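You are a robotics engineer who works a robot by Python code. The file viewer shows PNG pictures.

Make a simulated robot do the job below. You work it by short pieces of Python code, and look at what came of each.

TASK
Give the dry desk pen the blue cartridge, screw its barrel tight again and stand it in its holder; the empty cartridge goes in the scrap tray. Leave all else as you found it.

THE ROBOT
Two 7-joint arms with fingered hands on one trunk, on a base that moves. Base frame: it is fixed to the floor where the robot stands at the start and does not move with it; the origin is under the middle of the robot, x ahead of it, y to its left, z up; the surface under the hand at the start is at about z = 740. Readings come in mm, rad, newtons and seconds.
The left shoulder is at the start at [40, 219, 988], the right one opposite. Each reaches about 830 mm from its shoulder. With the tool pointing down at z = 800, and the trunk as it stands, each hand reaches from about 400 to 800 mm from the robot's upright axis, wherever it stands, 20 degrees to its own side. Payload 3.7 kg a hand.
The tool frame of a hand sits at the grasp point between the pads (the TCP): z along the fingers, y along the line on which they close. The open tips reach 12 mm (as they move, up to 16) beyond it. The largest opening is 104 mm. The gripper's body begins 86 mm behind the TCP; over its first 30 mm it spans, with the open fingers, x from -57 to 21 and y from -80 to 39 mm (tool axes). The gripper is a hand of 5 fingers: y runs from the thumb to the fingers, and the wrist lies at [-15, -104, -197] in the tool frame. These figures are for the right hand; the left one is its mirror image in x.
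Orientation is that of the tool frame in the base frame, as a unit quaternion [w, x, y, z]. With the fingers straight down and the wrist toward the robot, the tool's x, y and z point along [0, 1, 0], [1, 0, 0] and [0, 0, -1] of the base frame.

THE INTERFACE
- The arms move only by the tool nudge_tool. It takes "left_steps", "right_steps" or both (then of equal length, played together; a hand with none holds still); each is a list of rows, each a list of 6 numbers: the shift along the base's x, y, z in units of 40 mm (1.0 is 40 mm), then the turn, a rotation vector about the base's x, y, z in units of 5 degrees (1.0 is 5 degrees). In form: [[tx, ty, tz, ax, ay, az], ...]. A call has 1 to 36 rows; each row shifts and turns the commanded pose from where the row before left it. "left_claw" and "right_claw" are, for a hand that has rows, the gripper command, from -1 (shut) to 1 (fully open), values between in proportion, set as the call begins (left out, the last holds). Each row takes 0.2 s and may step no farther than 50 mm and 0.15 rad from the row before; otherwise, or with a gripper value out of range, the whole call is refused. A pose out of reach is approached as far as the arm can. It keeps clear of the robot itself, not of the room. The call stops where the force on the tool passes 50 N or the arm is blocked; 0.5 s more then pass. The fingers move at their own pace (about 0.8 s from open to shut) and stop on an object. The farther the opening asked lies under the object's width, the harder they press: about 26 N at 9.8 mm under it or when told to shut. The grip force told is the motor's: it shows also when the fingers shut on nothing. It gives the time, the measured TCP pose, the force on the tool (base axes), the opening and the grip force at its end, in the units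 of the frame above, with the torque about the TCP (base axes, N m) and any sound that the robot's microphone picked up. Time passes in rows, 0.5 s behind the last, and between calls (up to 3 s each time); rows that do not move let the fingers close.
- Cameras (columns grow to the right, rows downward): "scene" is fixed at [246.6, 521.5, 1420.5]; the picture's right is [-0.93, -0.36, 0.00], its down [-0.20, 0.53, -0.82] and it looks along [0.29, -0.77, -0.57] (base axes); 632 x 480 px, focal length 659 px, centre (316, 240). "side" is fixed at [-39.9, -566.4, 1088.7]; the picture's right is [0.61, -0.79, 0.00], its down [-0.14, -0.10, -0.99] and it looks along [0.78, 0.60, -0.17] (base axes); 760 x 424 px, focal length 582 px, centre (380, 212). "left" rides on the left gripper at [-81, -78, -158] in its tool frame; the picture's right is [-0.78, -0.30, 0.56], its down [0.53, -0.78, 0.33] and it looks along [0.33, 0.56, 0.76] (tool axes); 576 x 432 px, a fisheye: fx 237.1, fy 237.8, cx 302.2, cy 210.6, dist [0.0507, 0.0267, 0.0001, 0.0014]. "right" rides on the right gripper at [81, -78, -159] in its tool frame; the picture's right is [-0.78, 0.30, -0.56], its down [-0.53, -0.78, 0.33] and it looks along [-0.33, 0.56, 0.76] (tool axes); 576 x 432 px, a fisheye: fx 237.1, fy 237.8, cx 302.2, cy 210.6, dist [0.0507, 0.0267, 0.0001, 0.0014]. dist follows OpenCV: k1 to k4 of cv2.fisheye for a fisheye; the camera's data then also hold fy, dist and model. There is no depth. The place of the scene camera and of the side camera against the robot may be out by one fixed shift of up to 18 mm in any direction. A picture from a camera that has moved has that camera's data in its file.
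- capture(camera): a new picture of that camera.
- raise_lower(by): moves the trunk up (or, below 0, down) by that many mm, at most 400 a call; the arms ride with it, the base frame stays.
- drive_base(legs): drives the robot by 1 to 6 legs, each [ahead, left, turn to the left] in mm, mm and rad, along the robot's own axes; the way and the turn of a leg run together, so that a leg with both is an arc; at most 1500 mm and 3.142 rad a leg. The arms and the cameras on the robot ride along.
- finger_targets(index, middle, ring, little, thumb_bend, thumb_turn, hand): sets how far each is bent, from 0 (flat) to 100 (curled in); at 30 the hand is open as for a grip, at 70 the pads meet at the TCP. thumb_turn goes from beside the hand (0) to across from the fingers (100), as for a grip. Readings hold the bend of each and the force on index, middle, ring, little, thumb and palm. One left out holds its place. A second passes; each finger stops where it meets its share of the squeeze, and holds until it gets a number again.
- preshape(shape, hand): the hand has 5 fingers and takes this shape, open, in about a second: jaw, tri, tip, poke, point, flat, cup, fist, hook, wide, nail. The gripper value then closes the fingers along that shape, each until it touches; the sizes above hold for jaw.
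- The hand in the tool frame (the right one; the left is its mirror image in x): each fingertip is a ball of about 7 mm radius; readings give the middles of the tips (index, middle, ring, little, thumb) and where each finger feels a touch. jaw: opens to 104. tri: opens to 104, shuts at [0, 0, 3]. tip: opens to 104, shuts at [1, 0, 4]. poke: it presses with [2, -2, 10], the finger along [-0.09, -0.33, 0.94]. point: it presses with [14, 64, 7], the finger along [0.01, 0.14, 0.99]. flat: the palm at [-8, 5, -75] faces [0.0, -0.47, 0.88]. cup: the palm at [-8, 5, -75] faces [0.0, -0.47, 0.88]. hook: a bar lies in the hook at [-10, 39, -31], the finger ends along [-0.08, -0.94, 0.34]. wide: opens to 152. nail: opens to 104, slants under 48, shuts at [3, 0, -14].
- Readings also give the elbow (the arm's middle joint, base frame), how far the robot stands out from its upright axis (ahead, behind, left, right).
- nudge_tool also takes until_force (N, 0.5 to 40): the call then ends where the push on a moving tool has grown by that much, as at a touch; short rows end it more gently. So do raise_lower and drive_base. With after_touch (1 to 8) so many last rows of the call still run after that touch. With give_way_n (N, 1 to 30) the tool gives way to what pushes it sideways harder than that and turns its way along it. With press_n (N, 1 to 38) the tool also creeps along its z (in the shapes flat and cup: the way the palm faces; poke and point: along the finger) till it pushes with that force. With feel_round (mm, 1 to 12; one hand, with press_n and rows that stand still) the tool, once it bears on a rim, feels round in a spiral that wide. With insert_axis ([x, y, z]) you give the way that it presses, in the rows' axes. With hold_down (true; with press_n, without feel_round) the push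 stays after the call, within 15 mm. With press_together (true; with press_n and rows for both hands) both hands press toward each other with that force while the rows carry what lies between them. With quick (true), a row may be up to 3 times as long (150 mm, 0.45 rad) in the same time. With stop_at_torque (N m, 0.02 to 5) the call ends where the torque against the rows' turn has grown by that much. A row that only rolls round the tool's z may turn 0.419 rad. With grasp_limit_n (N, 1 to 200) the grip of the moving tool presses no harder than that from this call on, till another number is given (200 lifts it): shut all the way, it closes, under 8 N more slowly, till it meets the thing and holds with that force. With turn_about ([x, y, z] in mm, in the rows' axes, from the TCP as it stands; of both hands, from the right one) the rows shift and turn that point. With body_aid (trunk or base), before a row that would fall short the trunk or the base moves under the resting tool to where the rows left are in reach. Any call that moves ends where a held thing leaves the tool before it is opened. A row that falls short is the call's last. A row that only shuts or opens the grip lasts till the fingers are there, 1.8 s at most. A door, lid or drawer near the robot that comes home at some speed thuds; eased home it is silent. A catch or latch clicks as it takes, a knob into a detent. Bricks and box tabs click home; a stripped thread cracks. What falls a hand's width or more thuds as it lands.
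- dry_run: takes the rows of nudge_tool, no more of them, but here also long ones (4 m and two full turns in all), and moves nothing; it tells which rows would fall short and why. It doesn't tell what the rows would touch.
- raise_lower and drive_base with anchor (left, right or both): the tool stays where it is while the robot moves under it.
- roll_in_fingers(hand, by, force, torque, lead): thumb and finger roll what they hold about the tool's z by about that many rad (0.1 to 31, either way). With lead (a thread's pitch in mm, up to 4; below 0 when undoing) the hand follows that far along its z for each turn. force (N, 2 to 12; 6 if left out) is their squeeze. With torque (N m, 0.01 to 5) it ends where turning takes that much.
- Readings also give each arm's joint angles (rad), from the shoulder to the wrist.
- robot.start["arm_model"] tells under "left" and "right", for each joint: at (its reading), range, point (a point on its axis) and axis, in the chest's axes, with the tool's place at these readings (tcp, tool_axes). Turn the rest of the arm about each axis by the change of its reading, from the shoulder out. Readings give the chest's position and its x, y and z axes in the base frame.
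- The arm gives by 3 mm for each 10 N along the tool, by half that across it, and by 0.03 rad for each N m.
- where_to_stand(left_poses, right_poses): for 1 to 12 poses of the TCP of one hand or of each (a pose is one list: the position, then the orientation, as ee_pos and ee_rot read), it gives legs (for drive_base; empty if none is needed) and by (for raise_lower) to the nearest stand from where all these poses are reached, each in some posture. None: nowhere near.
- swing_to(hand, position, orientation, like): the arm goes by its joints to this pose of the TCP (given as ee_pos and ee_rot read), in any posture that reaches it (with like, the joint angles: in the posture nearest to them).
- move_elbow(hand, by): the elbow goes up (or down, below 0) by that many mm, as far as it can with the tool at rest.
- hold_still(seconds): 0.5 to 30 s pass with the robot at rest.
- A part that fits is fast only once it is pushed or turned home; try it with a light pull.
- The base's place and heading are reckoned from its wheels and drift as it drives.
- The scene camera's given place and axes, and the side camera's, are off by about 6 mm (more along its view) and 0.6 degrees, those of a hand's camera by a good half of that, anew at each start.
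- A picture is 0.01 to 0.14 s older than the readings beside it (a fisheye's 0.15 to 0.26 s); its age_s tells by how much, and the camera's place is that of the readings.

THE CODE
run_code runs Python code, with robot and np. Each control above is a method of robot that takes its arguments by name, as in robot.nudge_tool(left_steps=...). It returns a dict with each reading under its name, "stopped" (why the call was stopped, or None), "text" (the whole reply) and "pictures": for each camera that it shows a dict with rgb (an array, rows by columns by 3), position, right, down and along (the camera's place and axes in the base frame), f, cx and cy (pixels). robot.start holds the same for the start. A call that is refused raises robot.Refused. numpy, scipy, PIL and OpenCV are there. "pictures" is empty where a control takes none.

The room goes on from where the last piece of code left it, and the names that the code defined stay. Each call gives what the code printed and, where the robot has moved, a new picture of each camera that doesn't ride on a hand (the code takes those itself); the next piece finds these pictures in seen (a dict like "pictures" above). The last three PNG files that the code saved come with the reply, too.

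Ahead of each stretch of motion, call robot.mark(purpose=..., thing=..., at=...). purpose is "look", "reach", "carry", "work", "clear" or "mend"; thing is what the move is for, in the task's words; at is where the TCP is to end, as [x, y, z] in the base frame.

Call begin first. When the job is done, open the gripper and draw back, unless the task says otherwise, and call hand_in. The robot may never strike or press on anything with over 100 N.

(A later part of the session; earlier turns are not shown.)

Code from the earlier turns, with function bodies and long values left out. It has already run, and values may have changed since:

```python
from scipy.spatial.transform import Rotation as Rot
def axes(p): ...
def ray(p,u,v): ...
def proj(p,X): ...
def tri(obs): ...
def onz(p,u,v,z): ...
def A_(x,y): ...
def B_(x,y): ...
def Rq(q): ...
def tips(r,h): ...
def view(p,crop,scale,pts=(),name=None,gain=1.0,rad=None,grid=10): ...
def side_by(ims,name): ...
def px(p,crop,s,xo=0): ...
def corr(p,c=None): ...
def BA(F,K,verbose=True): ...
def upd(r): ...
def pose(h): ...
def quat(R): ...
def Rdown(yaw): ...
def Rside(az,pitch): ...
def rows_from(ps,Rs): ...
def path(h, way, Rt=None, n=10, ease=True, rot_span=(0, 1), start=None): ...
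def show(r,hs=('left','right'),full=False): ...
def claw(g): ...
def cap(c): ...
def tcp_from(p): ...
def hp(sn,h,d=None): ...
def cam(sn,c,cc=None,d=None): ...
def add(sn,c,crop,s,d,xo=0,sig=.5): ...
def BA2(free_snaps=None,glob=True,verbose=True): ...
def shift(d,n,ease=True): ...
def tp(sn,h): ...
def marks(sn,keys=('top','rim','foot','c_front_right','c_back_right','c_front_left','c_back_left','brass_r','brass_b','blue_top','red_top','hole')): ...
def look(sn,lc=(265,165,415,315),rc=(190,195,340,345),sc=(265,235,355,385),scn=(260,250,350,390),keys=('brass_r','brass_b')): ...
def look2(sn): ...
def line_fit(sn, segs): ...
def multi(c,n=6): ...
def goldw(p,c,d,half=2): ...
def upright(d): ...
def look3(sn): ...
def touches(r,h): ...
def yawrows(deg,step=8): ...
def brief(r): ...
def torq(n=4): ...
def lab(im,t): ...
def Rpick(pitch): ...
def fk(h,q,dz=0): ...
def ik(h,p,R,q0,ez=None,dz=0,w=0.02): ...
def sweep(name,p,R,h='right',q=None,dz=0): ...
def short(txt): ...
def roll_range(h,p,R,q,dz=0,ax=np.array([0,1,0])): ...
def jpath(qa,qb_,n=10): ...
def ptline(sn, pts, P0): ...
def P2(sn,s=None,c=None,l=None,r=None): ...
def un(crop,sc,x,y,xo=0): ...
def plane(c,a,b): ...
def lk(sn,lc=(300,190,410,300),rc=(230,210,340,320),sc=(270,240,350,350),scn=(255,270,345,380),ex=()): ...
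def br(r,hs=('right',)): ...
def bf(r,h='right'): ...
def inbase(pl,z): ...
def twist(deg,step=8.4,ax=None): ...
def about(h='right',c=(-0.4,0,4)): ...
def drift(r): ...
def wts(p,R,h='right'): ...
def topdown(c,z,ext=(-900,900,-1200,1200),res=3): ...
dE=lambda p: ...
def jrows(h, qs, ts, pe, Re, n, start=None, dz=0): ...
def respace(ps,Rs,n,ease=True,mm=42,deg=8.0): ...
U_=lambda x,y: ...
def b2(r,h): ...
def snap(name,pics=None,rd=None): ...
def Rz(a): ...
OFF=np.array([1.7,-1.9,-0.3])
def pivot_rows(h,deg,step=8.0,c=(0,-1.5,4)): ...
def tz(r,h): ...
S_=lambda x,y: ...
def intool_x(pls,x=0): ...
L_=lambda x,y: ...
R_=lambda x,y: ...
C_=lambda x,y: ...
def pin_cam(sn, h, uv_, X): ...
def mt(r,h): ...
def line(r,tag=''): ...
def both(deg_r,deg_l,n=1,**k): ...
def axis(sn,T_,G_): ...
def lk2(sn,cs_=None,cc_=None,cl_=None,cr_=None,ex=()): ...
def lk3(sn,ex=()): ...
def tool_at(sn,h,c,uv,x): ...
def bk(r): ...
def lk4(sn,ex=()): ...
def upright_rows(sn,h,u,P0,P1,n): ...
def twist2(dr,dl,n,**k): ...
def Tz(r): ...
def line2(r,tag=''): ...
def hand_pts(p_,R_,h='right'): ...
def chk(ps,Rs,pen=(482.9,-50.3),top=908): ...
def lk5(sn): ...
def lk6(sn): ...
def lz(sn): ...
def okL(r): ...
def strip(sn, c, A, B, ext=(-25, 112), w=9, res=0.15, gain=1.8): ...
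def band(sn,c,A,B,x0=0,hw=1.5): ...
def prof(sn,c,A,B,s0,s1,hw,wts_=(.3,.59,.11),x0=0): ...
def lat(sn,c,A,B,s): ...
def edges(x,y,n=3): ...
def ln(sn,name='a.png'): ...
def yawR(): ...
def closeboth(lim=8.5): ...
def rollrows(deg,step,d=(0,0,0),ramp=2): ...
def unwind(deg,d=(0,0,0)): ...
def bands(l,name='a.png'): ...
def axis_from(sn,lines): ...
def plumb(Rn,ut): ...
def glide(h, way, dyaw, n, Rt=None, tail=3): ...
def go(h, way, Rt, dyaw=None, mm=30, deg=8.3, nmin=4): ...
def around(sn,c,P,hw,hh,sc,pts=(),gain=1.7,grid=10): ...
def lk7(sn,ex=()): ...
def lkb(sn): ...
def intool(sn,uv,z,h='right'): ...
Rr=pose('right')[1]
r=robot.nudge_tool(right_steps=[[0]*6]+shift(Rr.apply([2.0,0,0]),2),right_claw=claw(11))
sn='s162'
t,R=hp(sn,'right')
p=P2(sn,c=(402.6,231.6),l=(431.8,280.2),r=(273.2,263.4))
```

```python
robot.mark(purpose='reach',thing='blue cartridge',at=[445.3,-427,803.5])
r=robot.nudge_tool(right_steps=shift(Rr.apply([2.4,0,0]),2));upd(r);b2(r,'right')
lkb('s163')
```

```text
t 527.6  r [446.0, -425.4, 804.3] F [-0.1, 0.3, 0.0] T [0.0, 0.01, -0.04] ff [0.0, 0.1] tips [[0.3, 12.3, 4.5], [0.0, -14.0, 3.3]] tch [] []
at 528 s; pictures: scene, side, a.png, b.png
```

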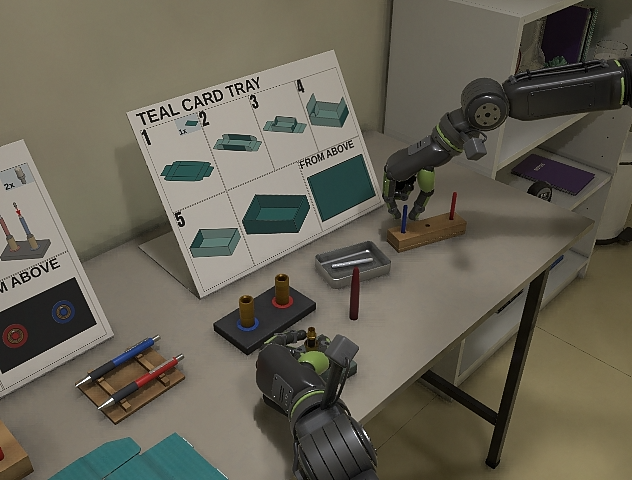

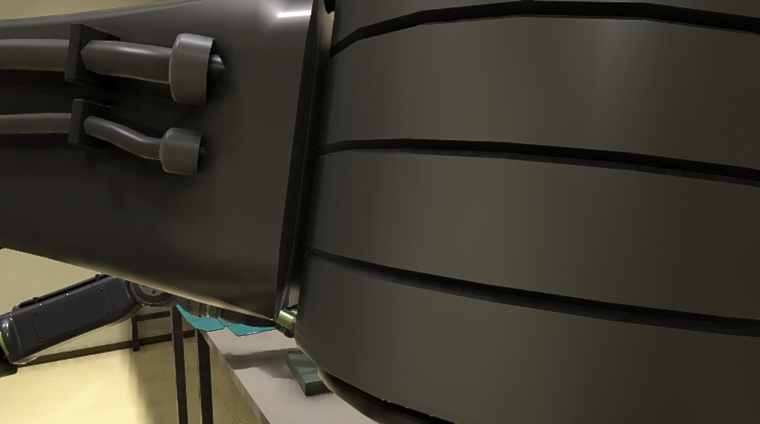

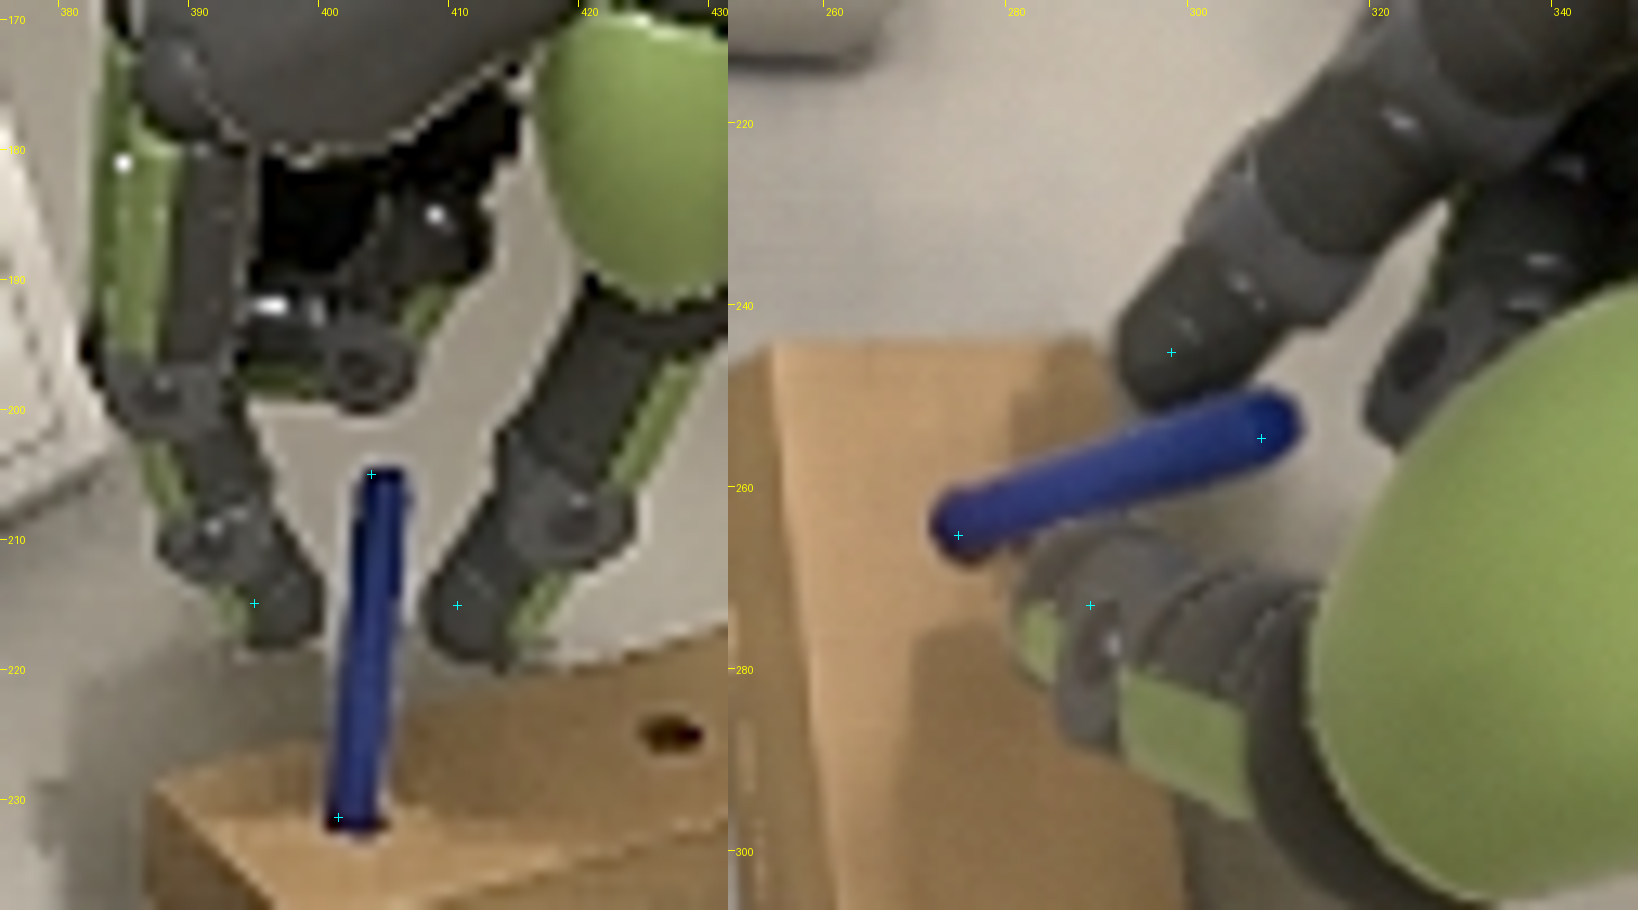

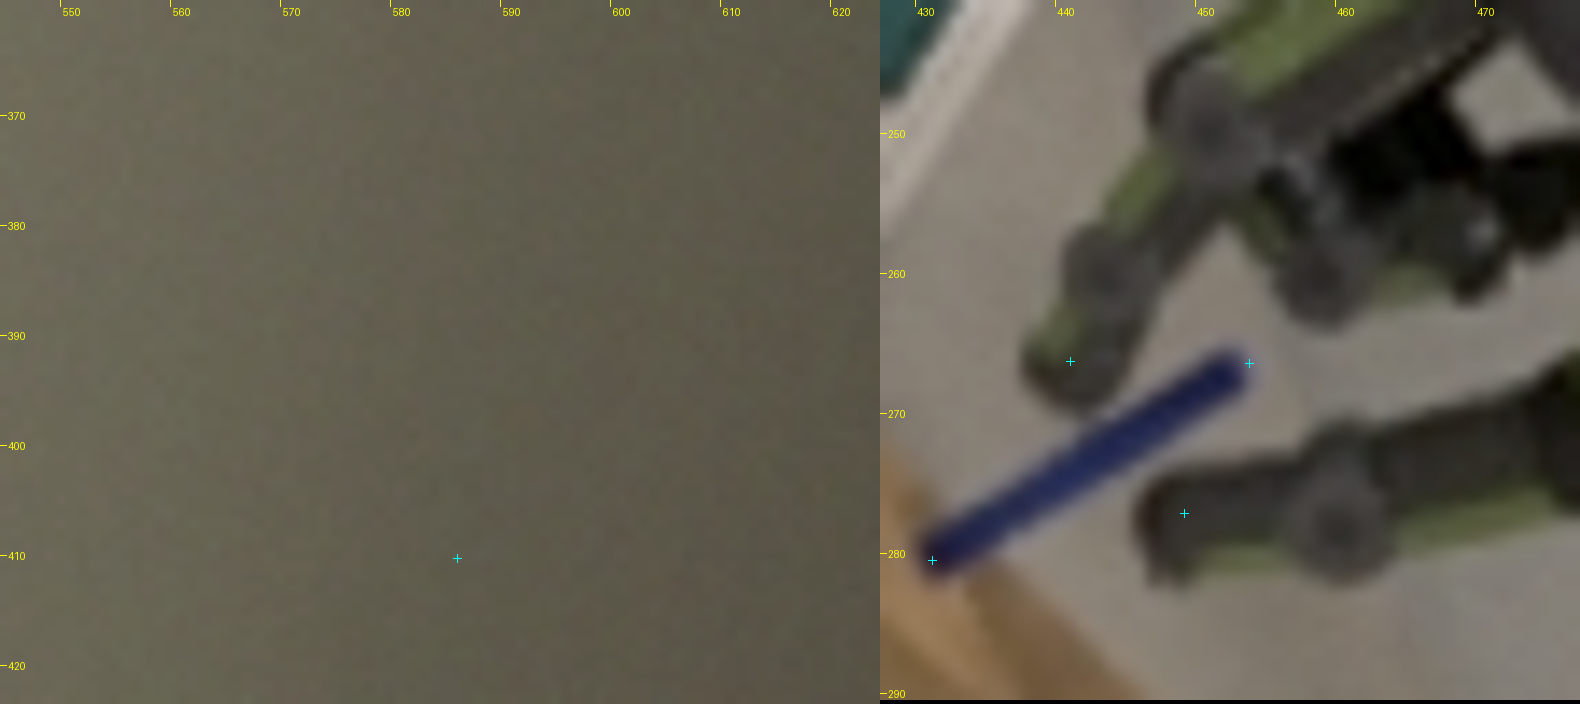

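```python
print(intool('s163',(308.1,253.4),-14),intool('s163',(275.6,264.4),36))
r=robot.nudge_tool(right_steps=[[0]*6]*3,right_claw=-1,grasp_limit_n=5);upd(r);b2(r,'right')
lkb('s164')
```

```text
[ -0.89   0.67 -14.  ] [ 0.3  -0.55 36.  ]
t 528.9  r [446.1, -425.4, 804.6] F [-0.09, 0.06, 0.36] T [0.01, -0.05, 0.01] ff [5.8, 6.0] tips [[2.3, 6.9, 4.1], [-0.6, -8.6, 3.6]] tch [[0.2, 2.8, 4.9], [-0.8, -3.6, 4.3]] []
at 529 s; pictures: scene, side, a.png, b.png
```

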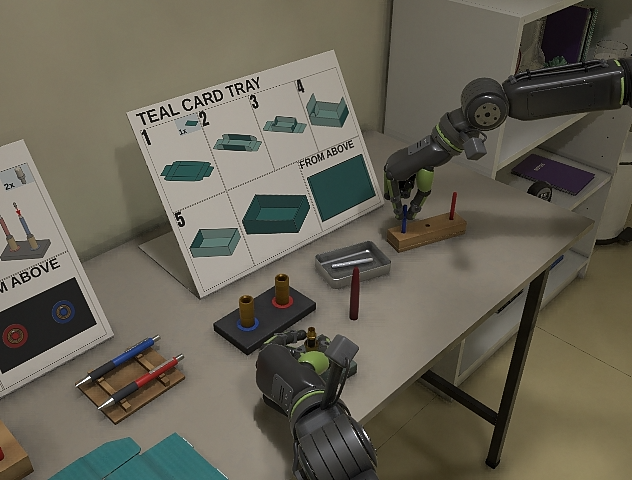

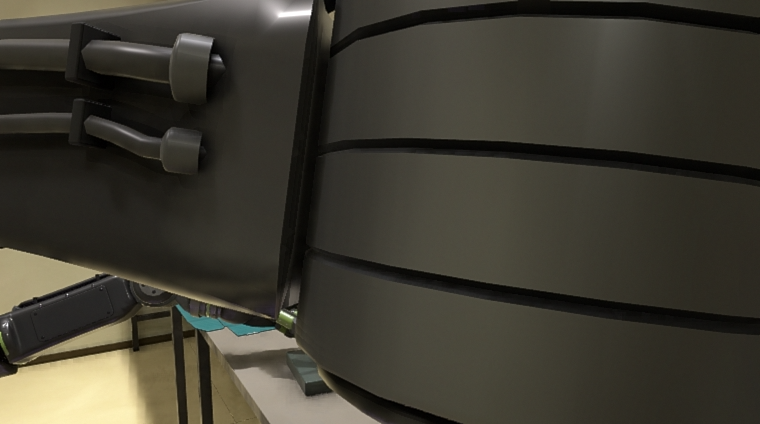

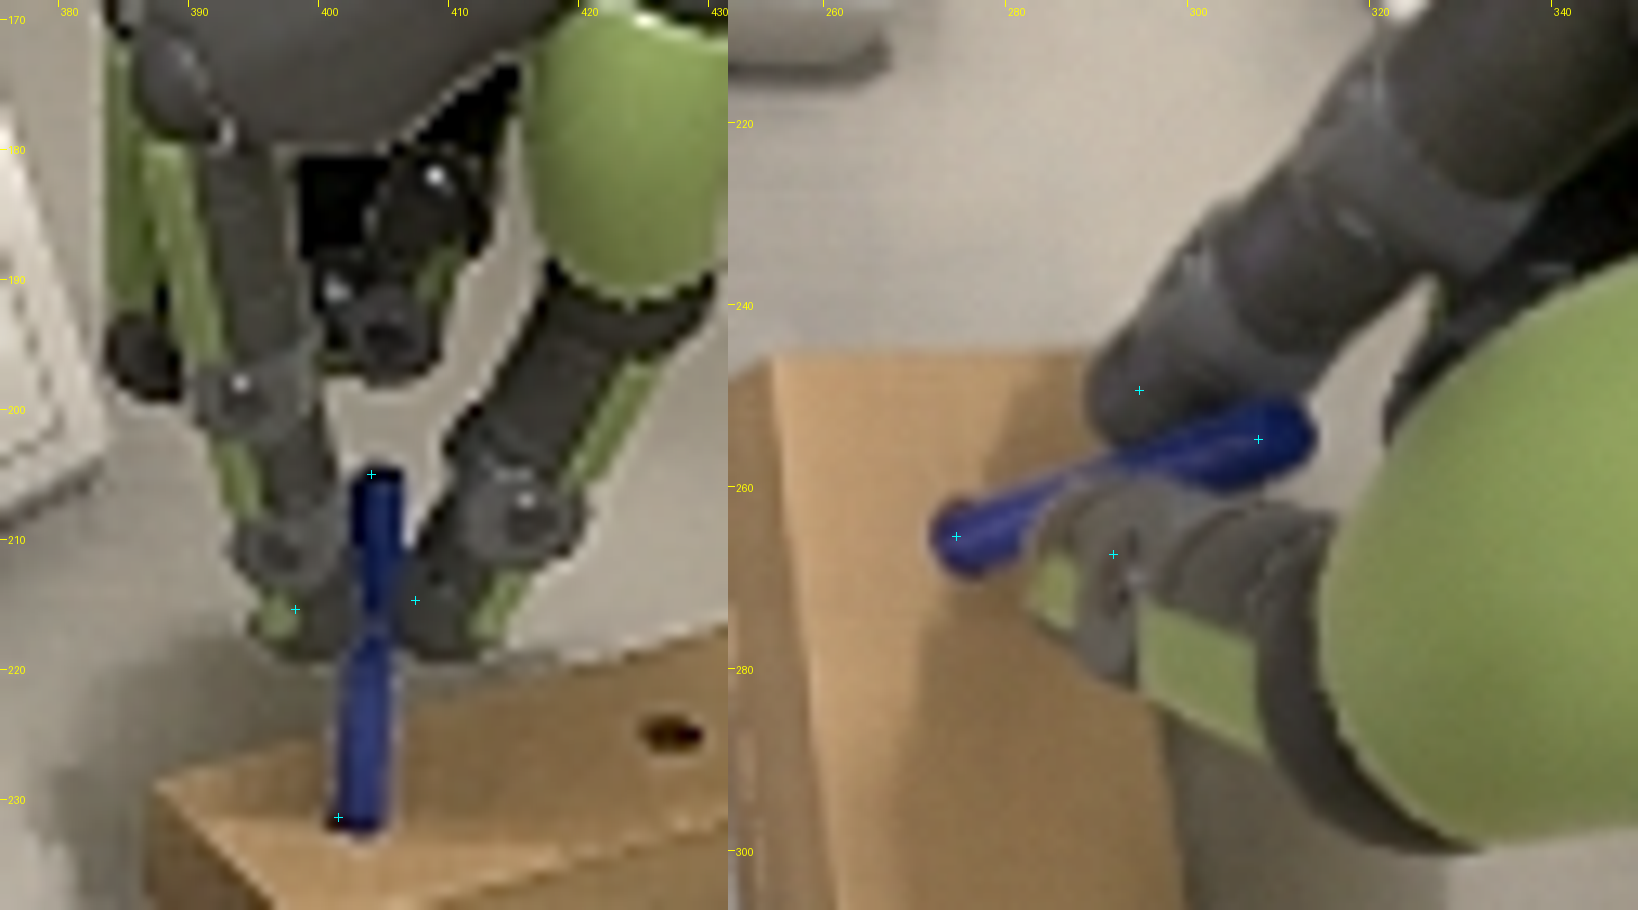

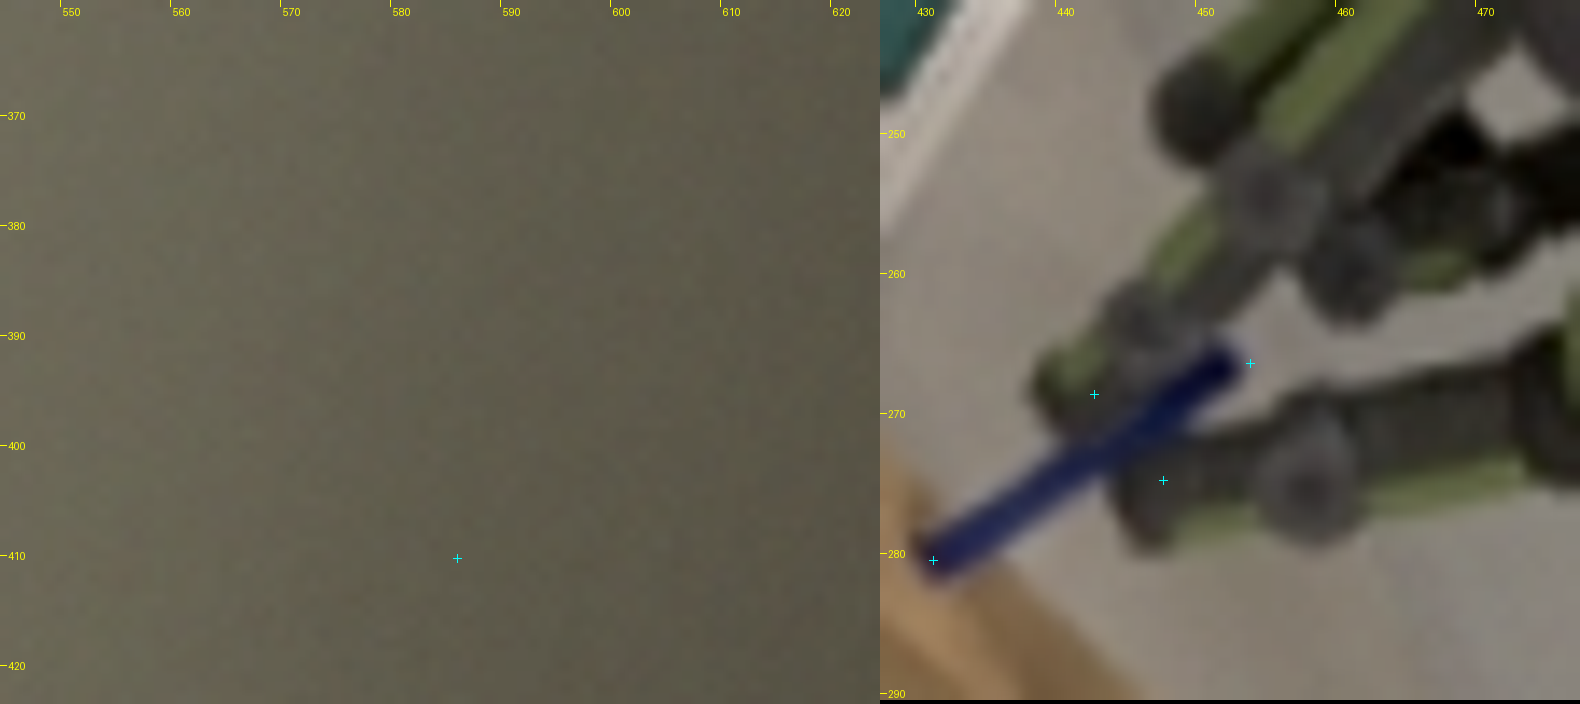

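```python
robot.mark(purpose='carry',thing='blue cartridge',at=[446,-425.4,850])
r=robot.nudge_tool(right_steps=shift([0,0,45],6));upd(r);b2(r,'right')
snap('s165');sn='s165';t,R=hp(sn,'right');m=[t+R.apply([0,0,-14]),t+R.apply([0,0,57])]
side_by([around(sn,'scene',t-[0,0,20],28,35,13,m,gain=1.4),around(sn,'right',t-[0,0,20],50,50,9.1,m,grid=10,gain=1.5)],'a.png')
around(sn,'left',t-[0,0,20],30,25,16,m,grid=10,gain=1.4).save('b.png')
```

```text
t 530.5  r [445.8, -425.7, 851.3] F [1.5, 0.2, 0.0] T [0.03, 0.01, 0.02] ff [6.1, 6.0] tips [[2.3, 6.9, 4.1], [1.0, -9.3, 4.0]] tch [[0.4, 2.3, 5.3], [0.6, -4.2, 4.6]] []
at 531 s; pictures: scene, side, a.png, b.png
```

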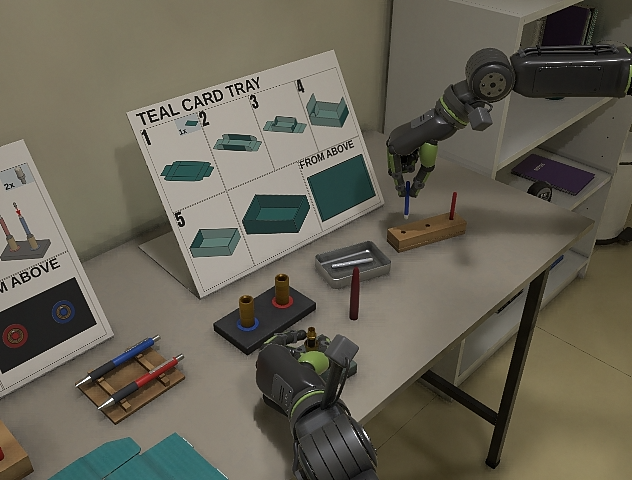

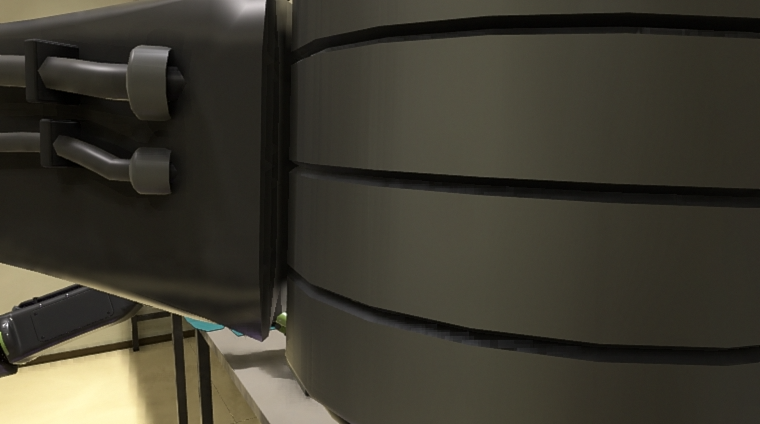

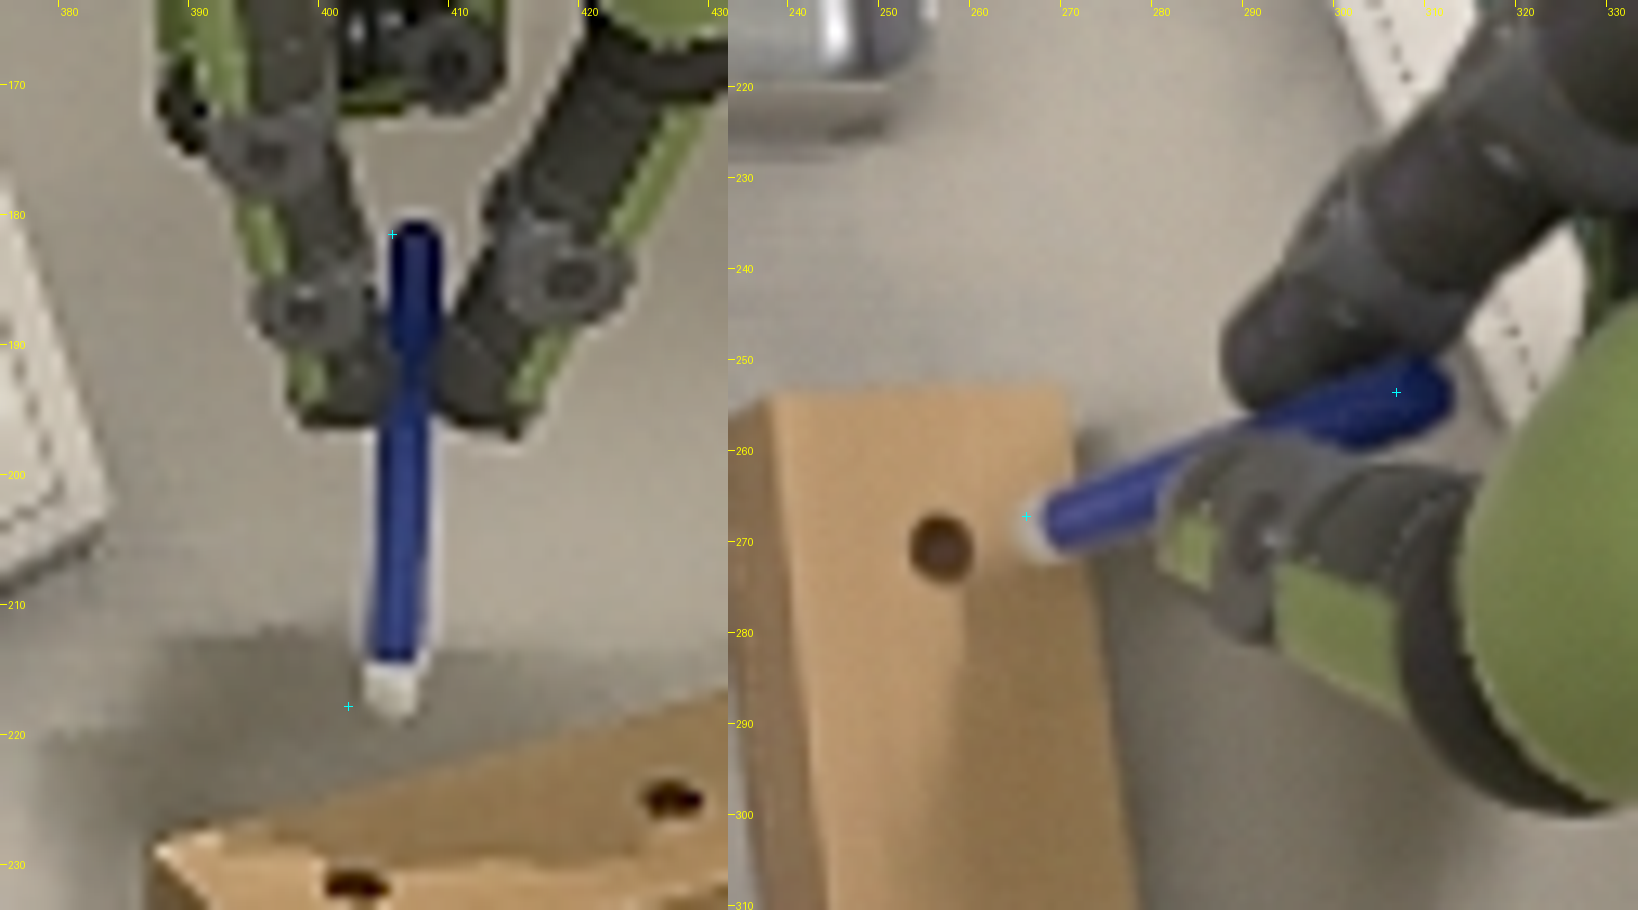

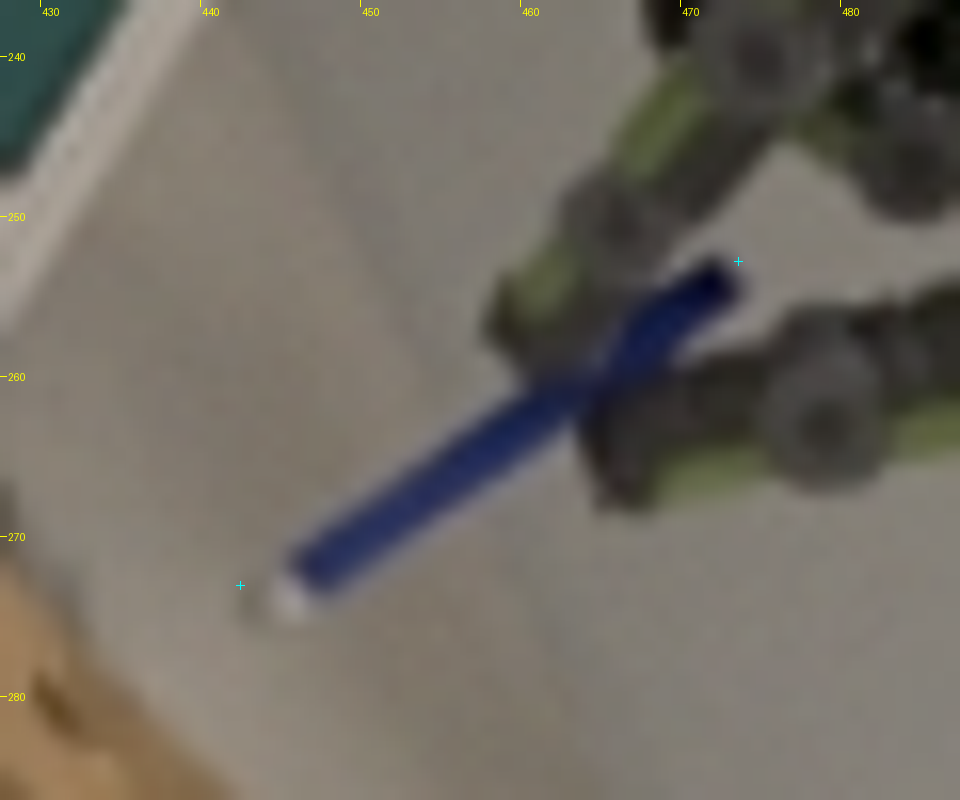

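```python
sn='s165';t,R=hp(sn,'right')
pt=P2(sn,c=(407.5,181.7),l=(472.3,254),r=(309,254.3));pb=P2(sn,c=(405.4,217.5),l=(445.0,274.0),r=(267.6,269.0))
ct,cb=R.inv().apply(pt[0]-t),R.inv().apply(pb[0]-t);print(pt,ct,pb,cb)
u=(ct-cb)/np.linalg.norm(ct-cb);print(u,np.linalg.norm(ct-cb))
print(intool(sn,(309,254.3),-12.5),intool(sn,(267.6,269.0),56))
Rt=plumb(pose('right')[1],u);print((Rt*pose('right')[1].inv()).as_rotvec(degrees=True))
tgt=np.array([482.0,-82.9,836])-Rt.apply(cb)-OFF;print(tgt)
rows=go('right',[[447,-420,915],[465,-220,928],[tgt[0],tgt[1]-8,922],tgt],Rt,mm=35);print(len(rows))
print(robot.dry_run(right_steps=rows)['text'])
```

```text
(array([ 447.2, -430.1,  863. ]), [2.2, 1.6, 2.2]) [ -2.38618004  -0.95837787 -11.98864699] (array([ 443.8, -428.7,  796.8]), [2.0, 0.4, 1.9]) [ 0.11005727 -3.75259774 54.20743397]
[-0.03764948  0.0421438  -0.99840193] 66.30203616782828
[ -2.73   1.2  -12.5 ] [-1.64 -1.32 56.  ]
[-1.21044948e+00 -2.93966303e+00  2.34378552e-15]
[481.21632552 -78.7537811  890.5830991 ]
15
every row is in reach
right fingertips at the last pose, as now bent (base frame): [[489.0, -76.0, 885.0], [480.0, -88.0, 947.0], [481.0, -104.0, 954.0], [482.0, -116.0, 960.0], [474.0, -81.0, 885.0]]
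at 531 s; pictures: scene, side
```

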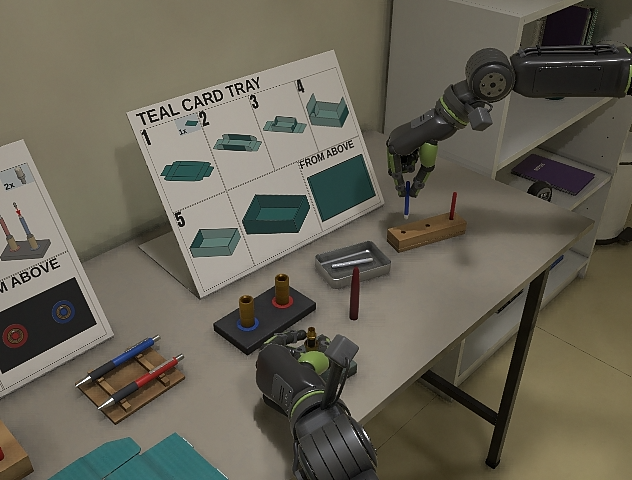

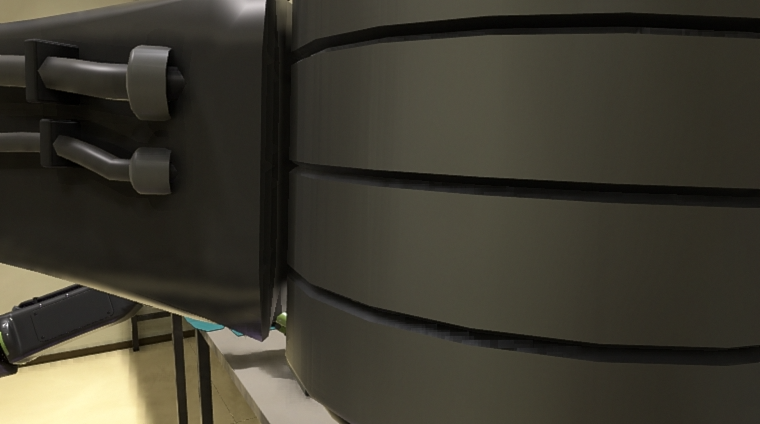

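```python
Rt=Rot.from_rotvec((Rt*pose('right')[1].inv()).as_rotvec()*0.7)*pose('right')[1]
tgt=np.array([482.0,-82.9,838])-Rt.apply(cb)-OFF
robot.mark(purpose='carry',thing='blue cartridge',at=list(map(float,tgt)))
rows=go('right',[[447,-420,915],[465,-220,928],[tgt[0],tgt[1]-8,922],tgt],Rt,mm=30)
r=robot.nudge_tool(right_steps=rows);upd(r);b2(r,'right');print(r['right_elbow'],r['right_joint angles'])
SOCK=np.array([482.0,-82.9,821.9])
def lk8(sn):
    snap(sn);t,R=hp(sn,'right');m=[SOCK,t+R.apply(cb),t+R.apply(ct)]
    side_by([view(cam(sn,'side'),(300,240,345,340),9.3,m,gain=1.8,grid=10),view(cam(sn,'scene'),(288,270,335,350),11.6,m,gain=1.7,grid=10),around(sn,'right',SOCK+[0,0,20],35,45,10,m,gain=1.7)],'a.png')
    around(sn,'left',SOCK+[0,0,30],60,55,8,m,gain=1.8).save('b.png')
lk8('s166')
```

```text
t 534.4  r [483.0, -79.3, 892.4] F [-0.3, 0.1, 0.9] T [-0.01, 0.0, 0.04] ff [6.0, 5.8] tips [[2.3, 6.9, 4.1], [1.0, -9.3, 4.0]] tch [[-0.1, 2.3, 4.6], [0.1, -3.9, 4.7]] []
[294.3, -397.8, 1103.6] [1.7, 0.668, -1.672, 2.033, 1.007, -1.243, 1.213]
at 534 s; pictures: scene, side, a.png, b.png
```

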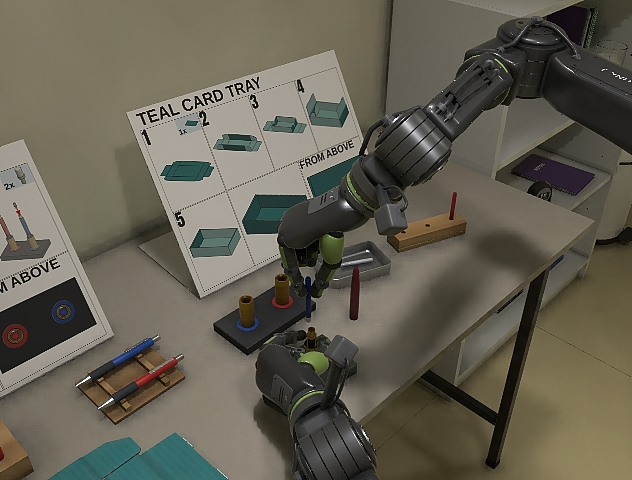

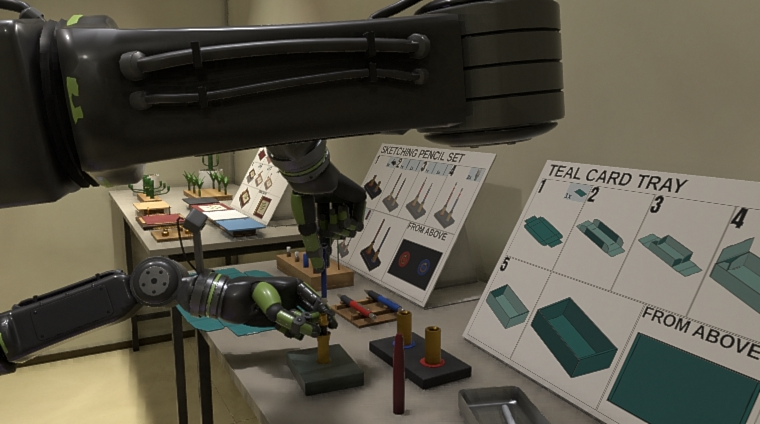

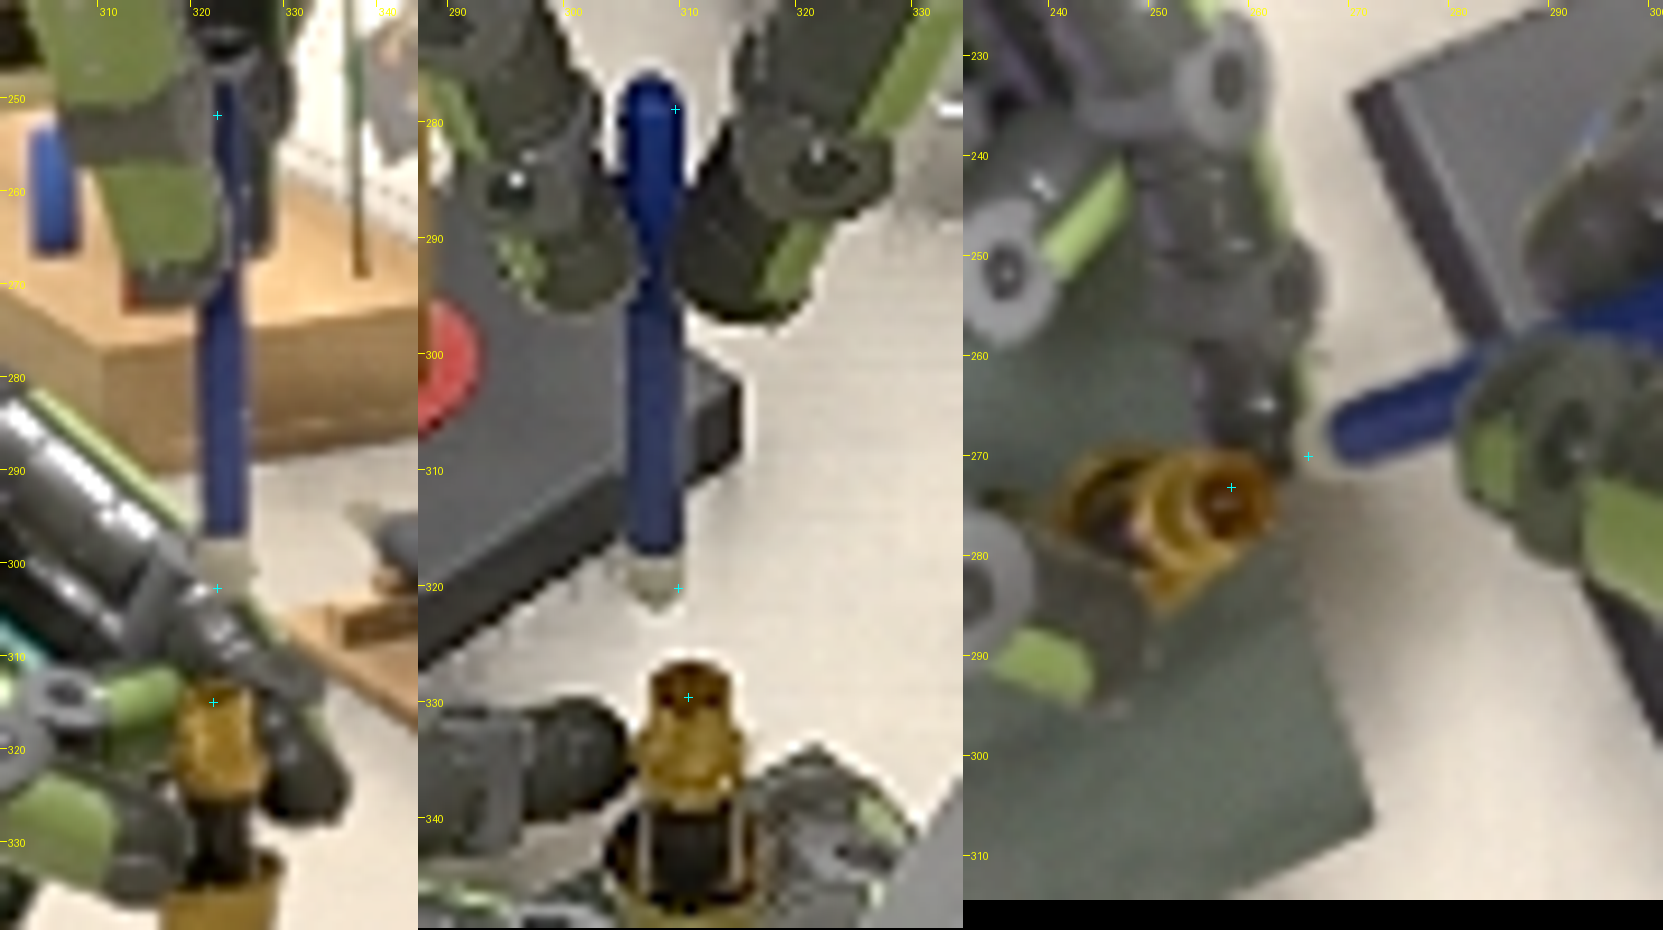

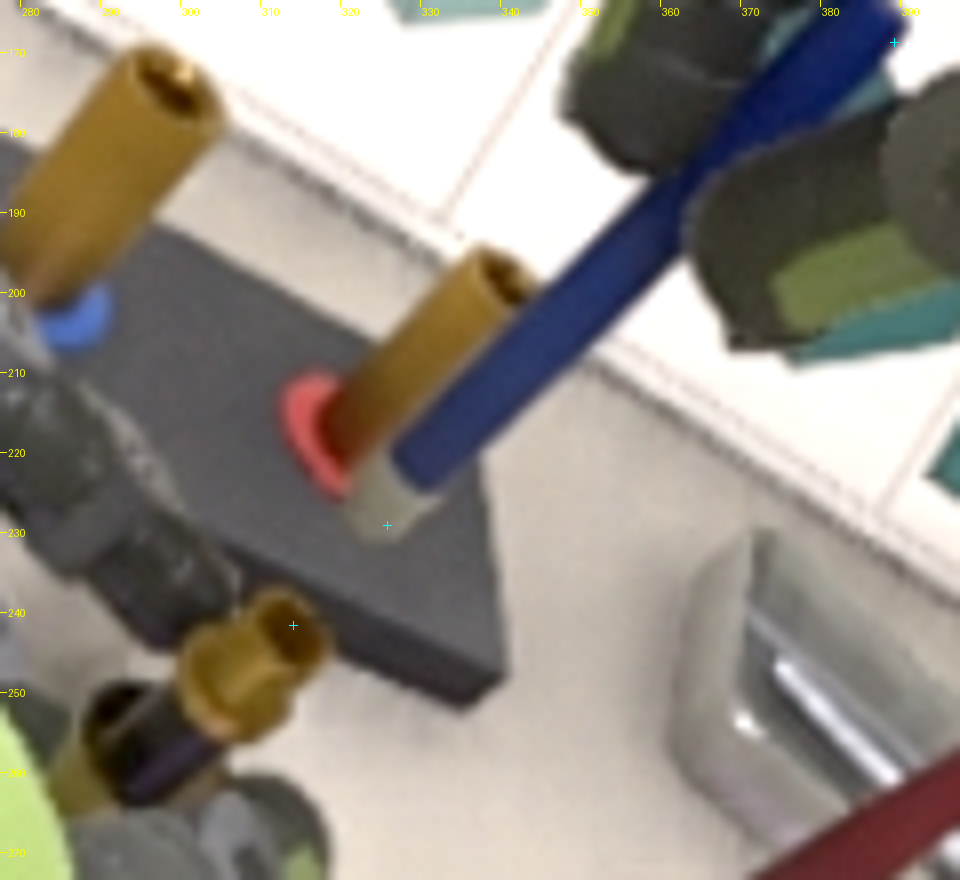

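```python
sn='s166'
e=P2(sn,s=(323.7,303),c=(307.9,320.0));k=P2(sn,s=(322.9,314.3),c=(311.1,329.2));print(e,k,e[0]-k[0])
e2=P2(sn,s=(323.7,303),c=(307.9,320.0),l=(323.8,227.8),r=(267,268.7));k2=P2(sn,s=(322.9,314.3),c=(311.1,329.2),l=(313.3,242.5),r=(258,274.2));print(e2,k2,e2[0]-k2[0])
print(axis_from(sn,[('side',(323.2,274),(323.8,297)),('scene',(307.5,280),(307.9,316))]))
print(axis_from(sn,[('side',(323.2,274),(323.8,297)),('scene',(307.5,280),(307.9,316)),('left',(329.6,221.8),(384,168)),('right',(270,267.8),(309,254.3))]))
strip(sn,'side',e[0],e[0]+[0,0,70],10,8,0.15) if False else None
side_by([view(cam(sn,'side'),(312,262,336,336),13,[],gain=1.8,grid=5),view(cam(sn,'scene'),(298,272,322,346),13,[],gain=1.7,grid=5)],'a.png')
```

```text
(array([485.6, -82.4, 837.2]), [0.5, 0.5]) (array([482. , -83.3, 822.8]), [0.3, 0.3]) [ 3.6  0.9 14.4]
(array([485.5, -82.7, 837. ]), [0.4, 0.7, 0.4, 0.3]) (array([481.7, -83. , 822.1]), [1.1, 0.4, 1.2, 0.8]) [ 3.8  0.3 14.9]
(array([0.00208369, 0.01413689, 0.9998979 ]), array([1.63057692e-18, 1.92843068e-18]))
(array([0.00234151, 0.00987462, 0.9999485 ]), array([-0.00328467, -0.00133157,  0.0056361 , -0.00706646]))
at 534 s; pictures: a.png
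```

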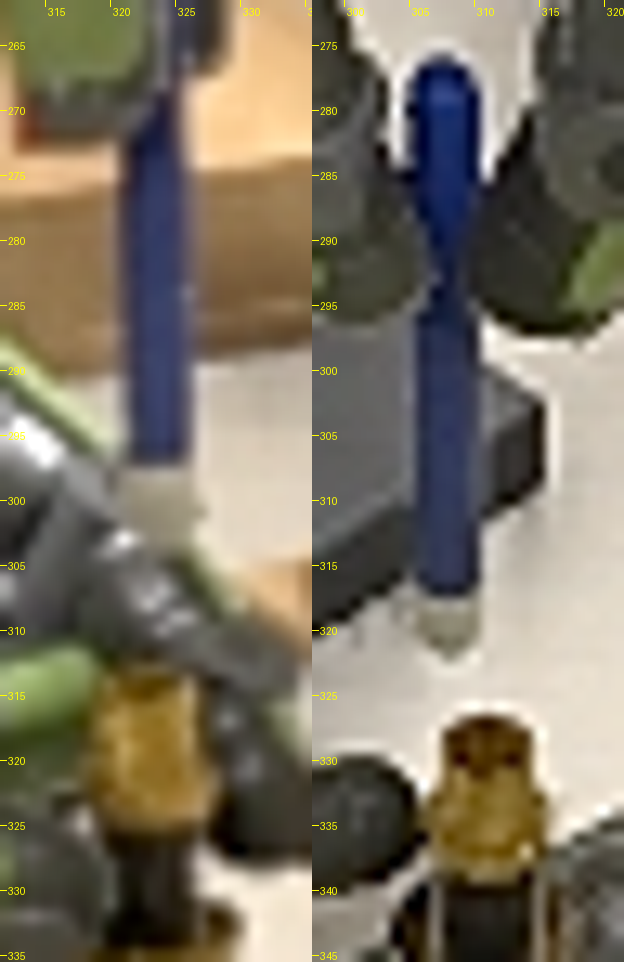

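```python
p=pose('right')[0];robot.mark(purpose='carry',thing='blue cartridge',at=list(map(float,p+[-3.7,-0.5,-25])))
r=robot.nudge_tool(right_steps=shift([-3.7,-0.5,-11.5],3));upd(r);b2(r,'right')
def lk9(sn):
    snap(sn)
    side_by([view(cam(sn,'side'),(310,292,336,332),22,[SOCK],gain=1.8,grid=5),view(cam(sn,'scene'),(298,308,324,348),22,[SOCK],gain=1.7,grid=5)],'a.png')
    side_by([view(cam(sn,'left'),(290,212,345,267),15,[SOCK],gain=1.8,grid=5),around(sn,'right',SOCK,25,25,16.5,[SOCK],gain=1.7,grid=5)],'b.png')
lk9('s167')
```

```text
t 535.2  r [478.9, -78.4, 881.0] F [-0.3, 0.5, 0.3] T [-0.02, -0.01, -0.01] ff [6.1, 5.7] tips [[2.3, 6.9, 4.1], [1.0, -9.3, 4.0]] tch [[0.9, 2.2, 5.6], [-0.1, -3.9, 4.3]] []
at 535 s; pictures: scene, side, a.png, b.png
```

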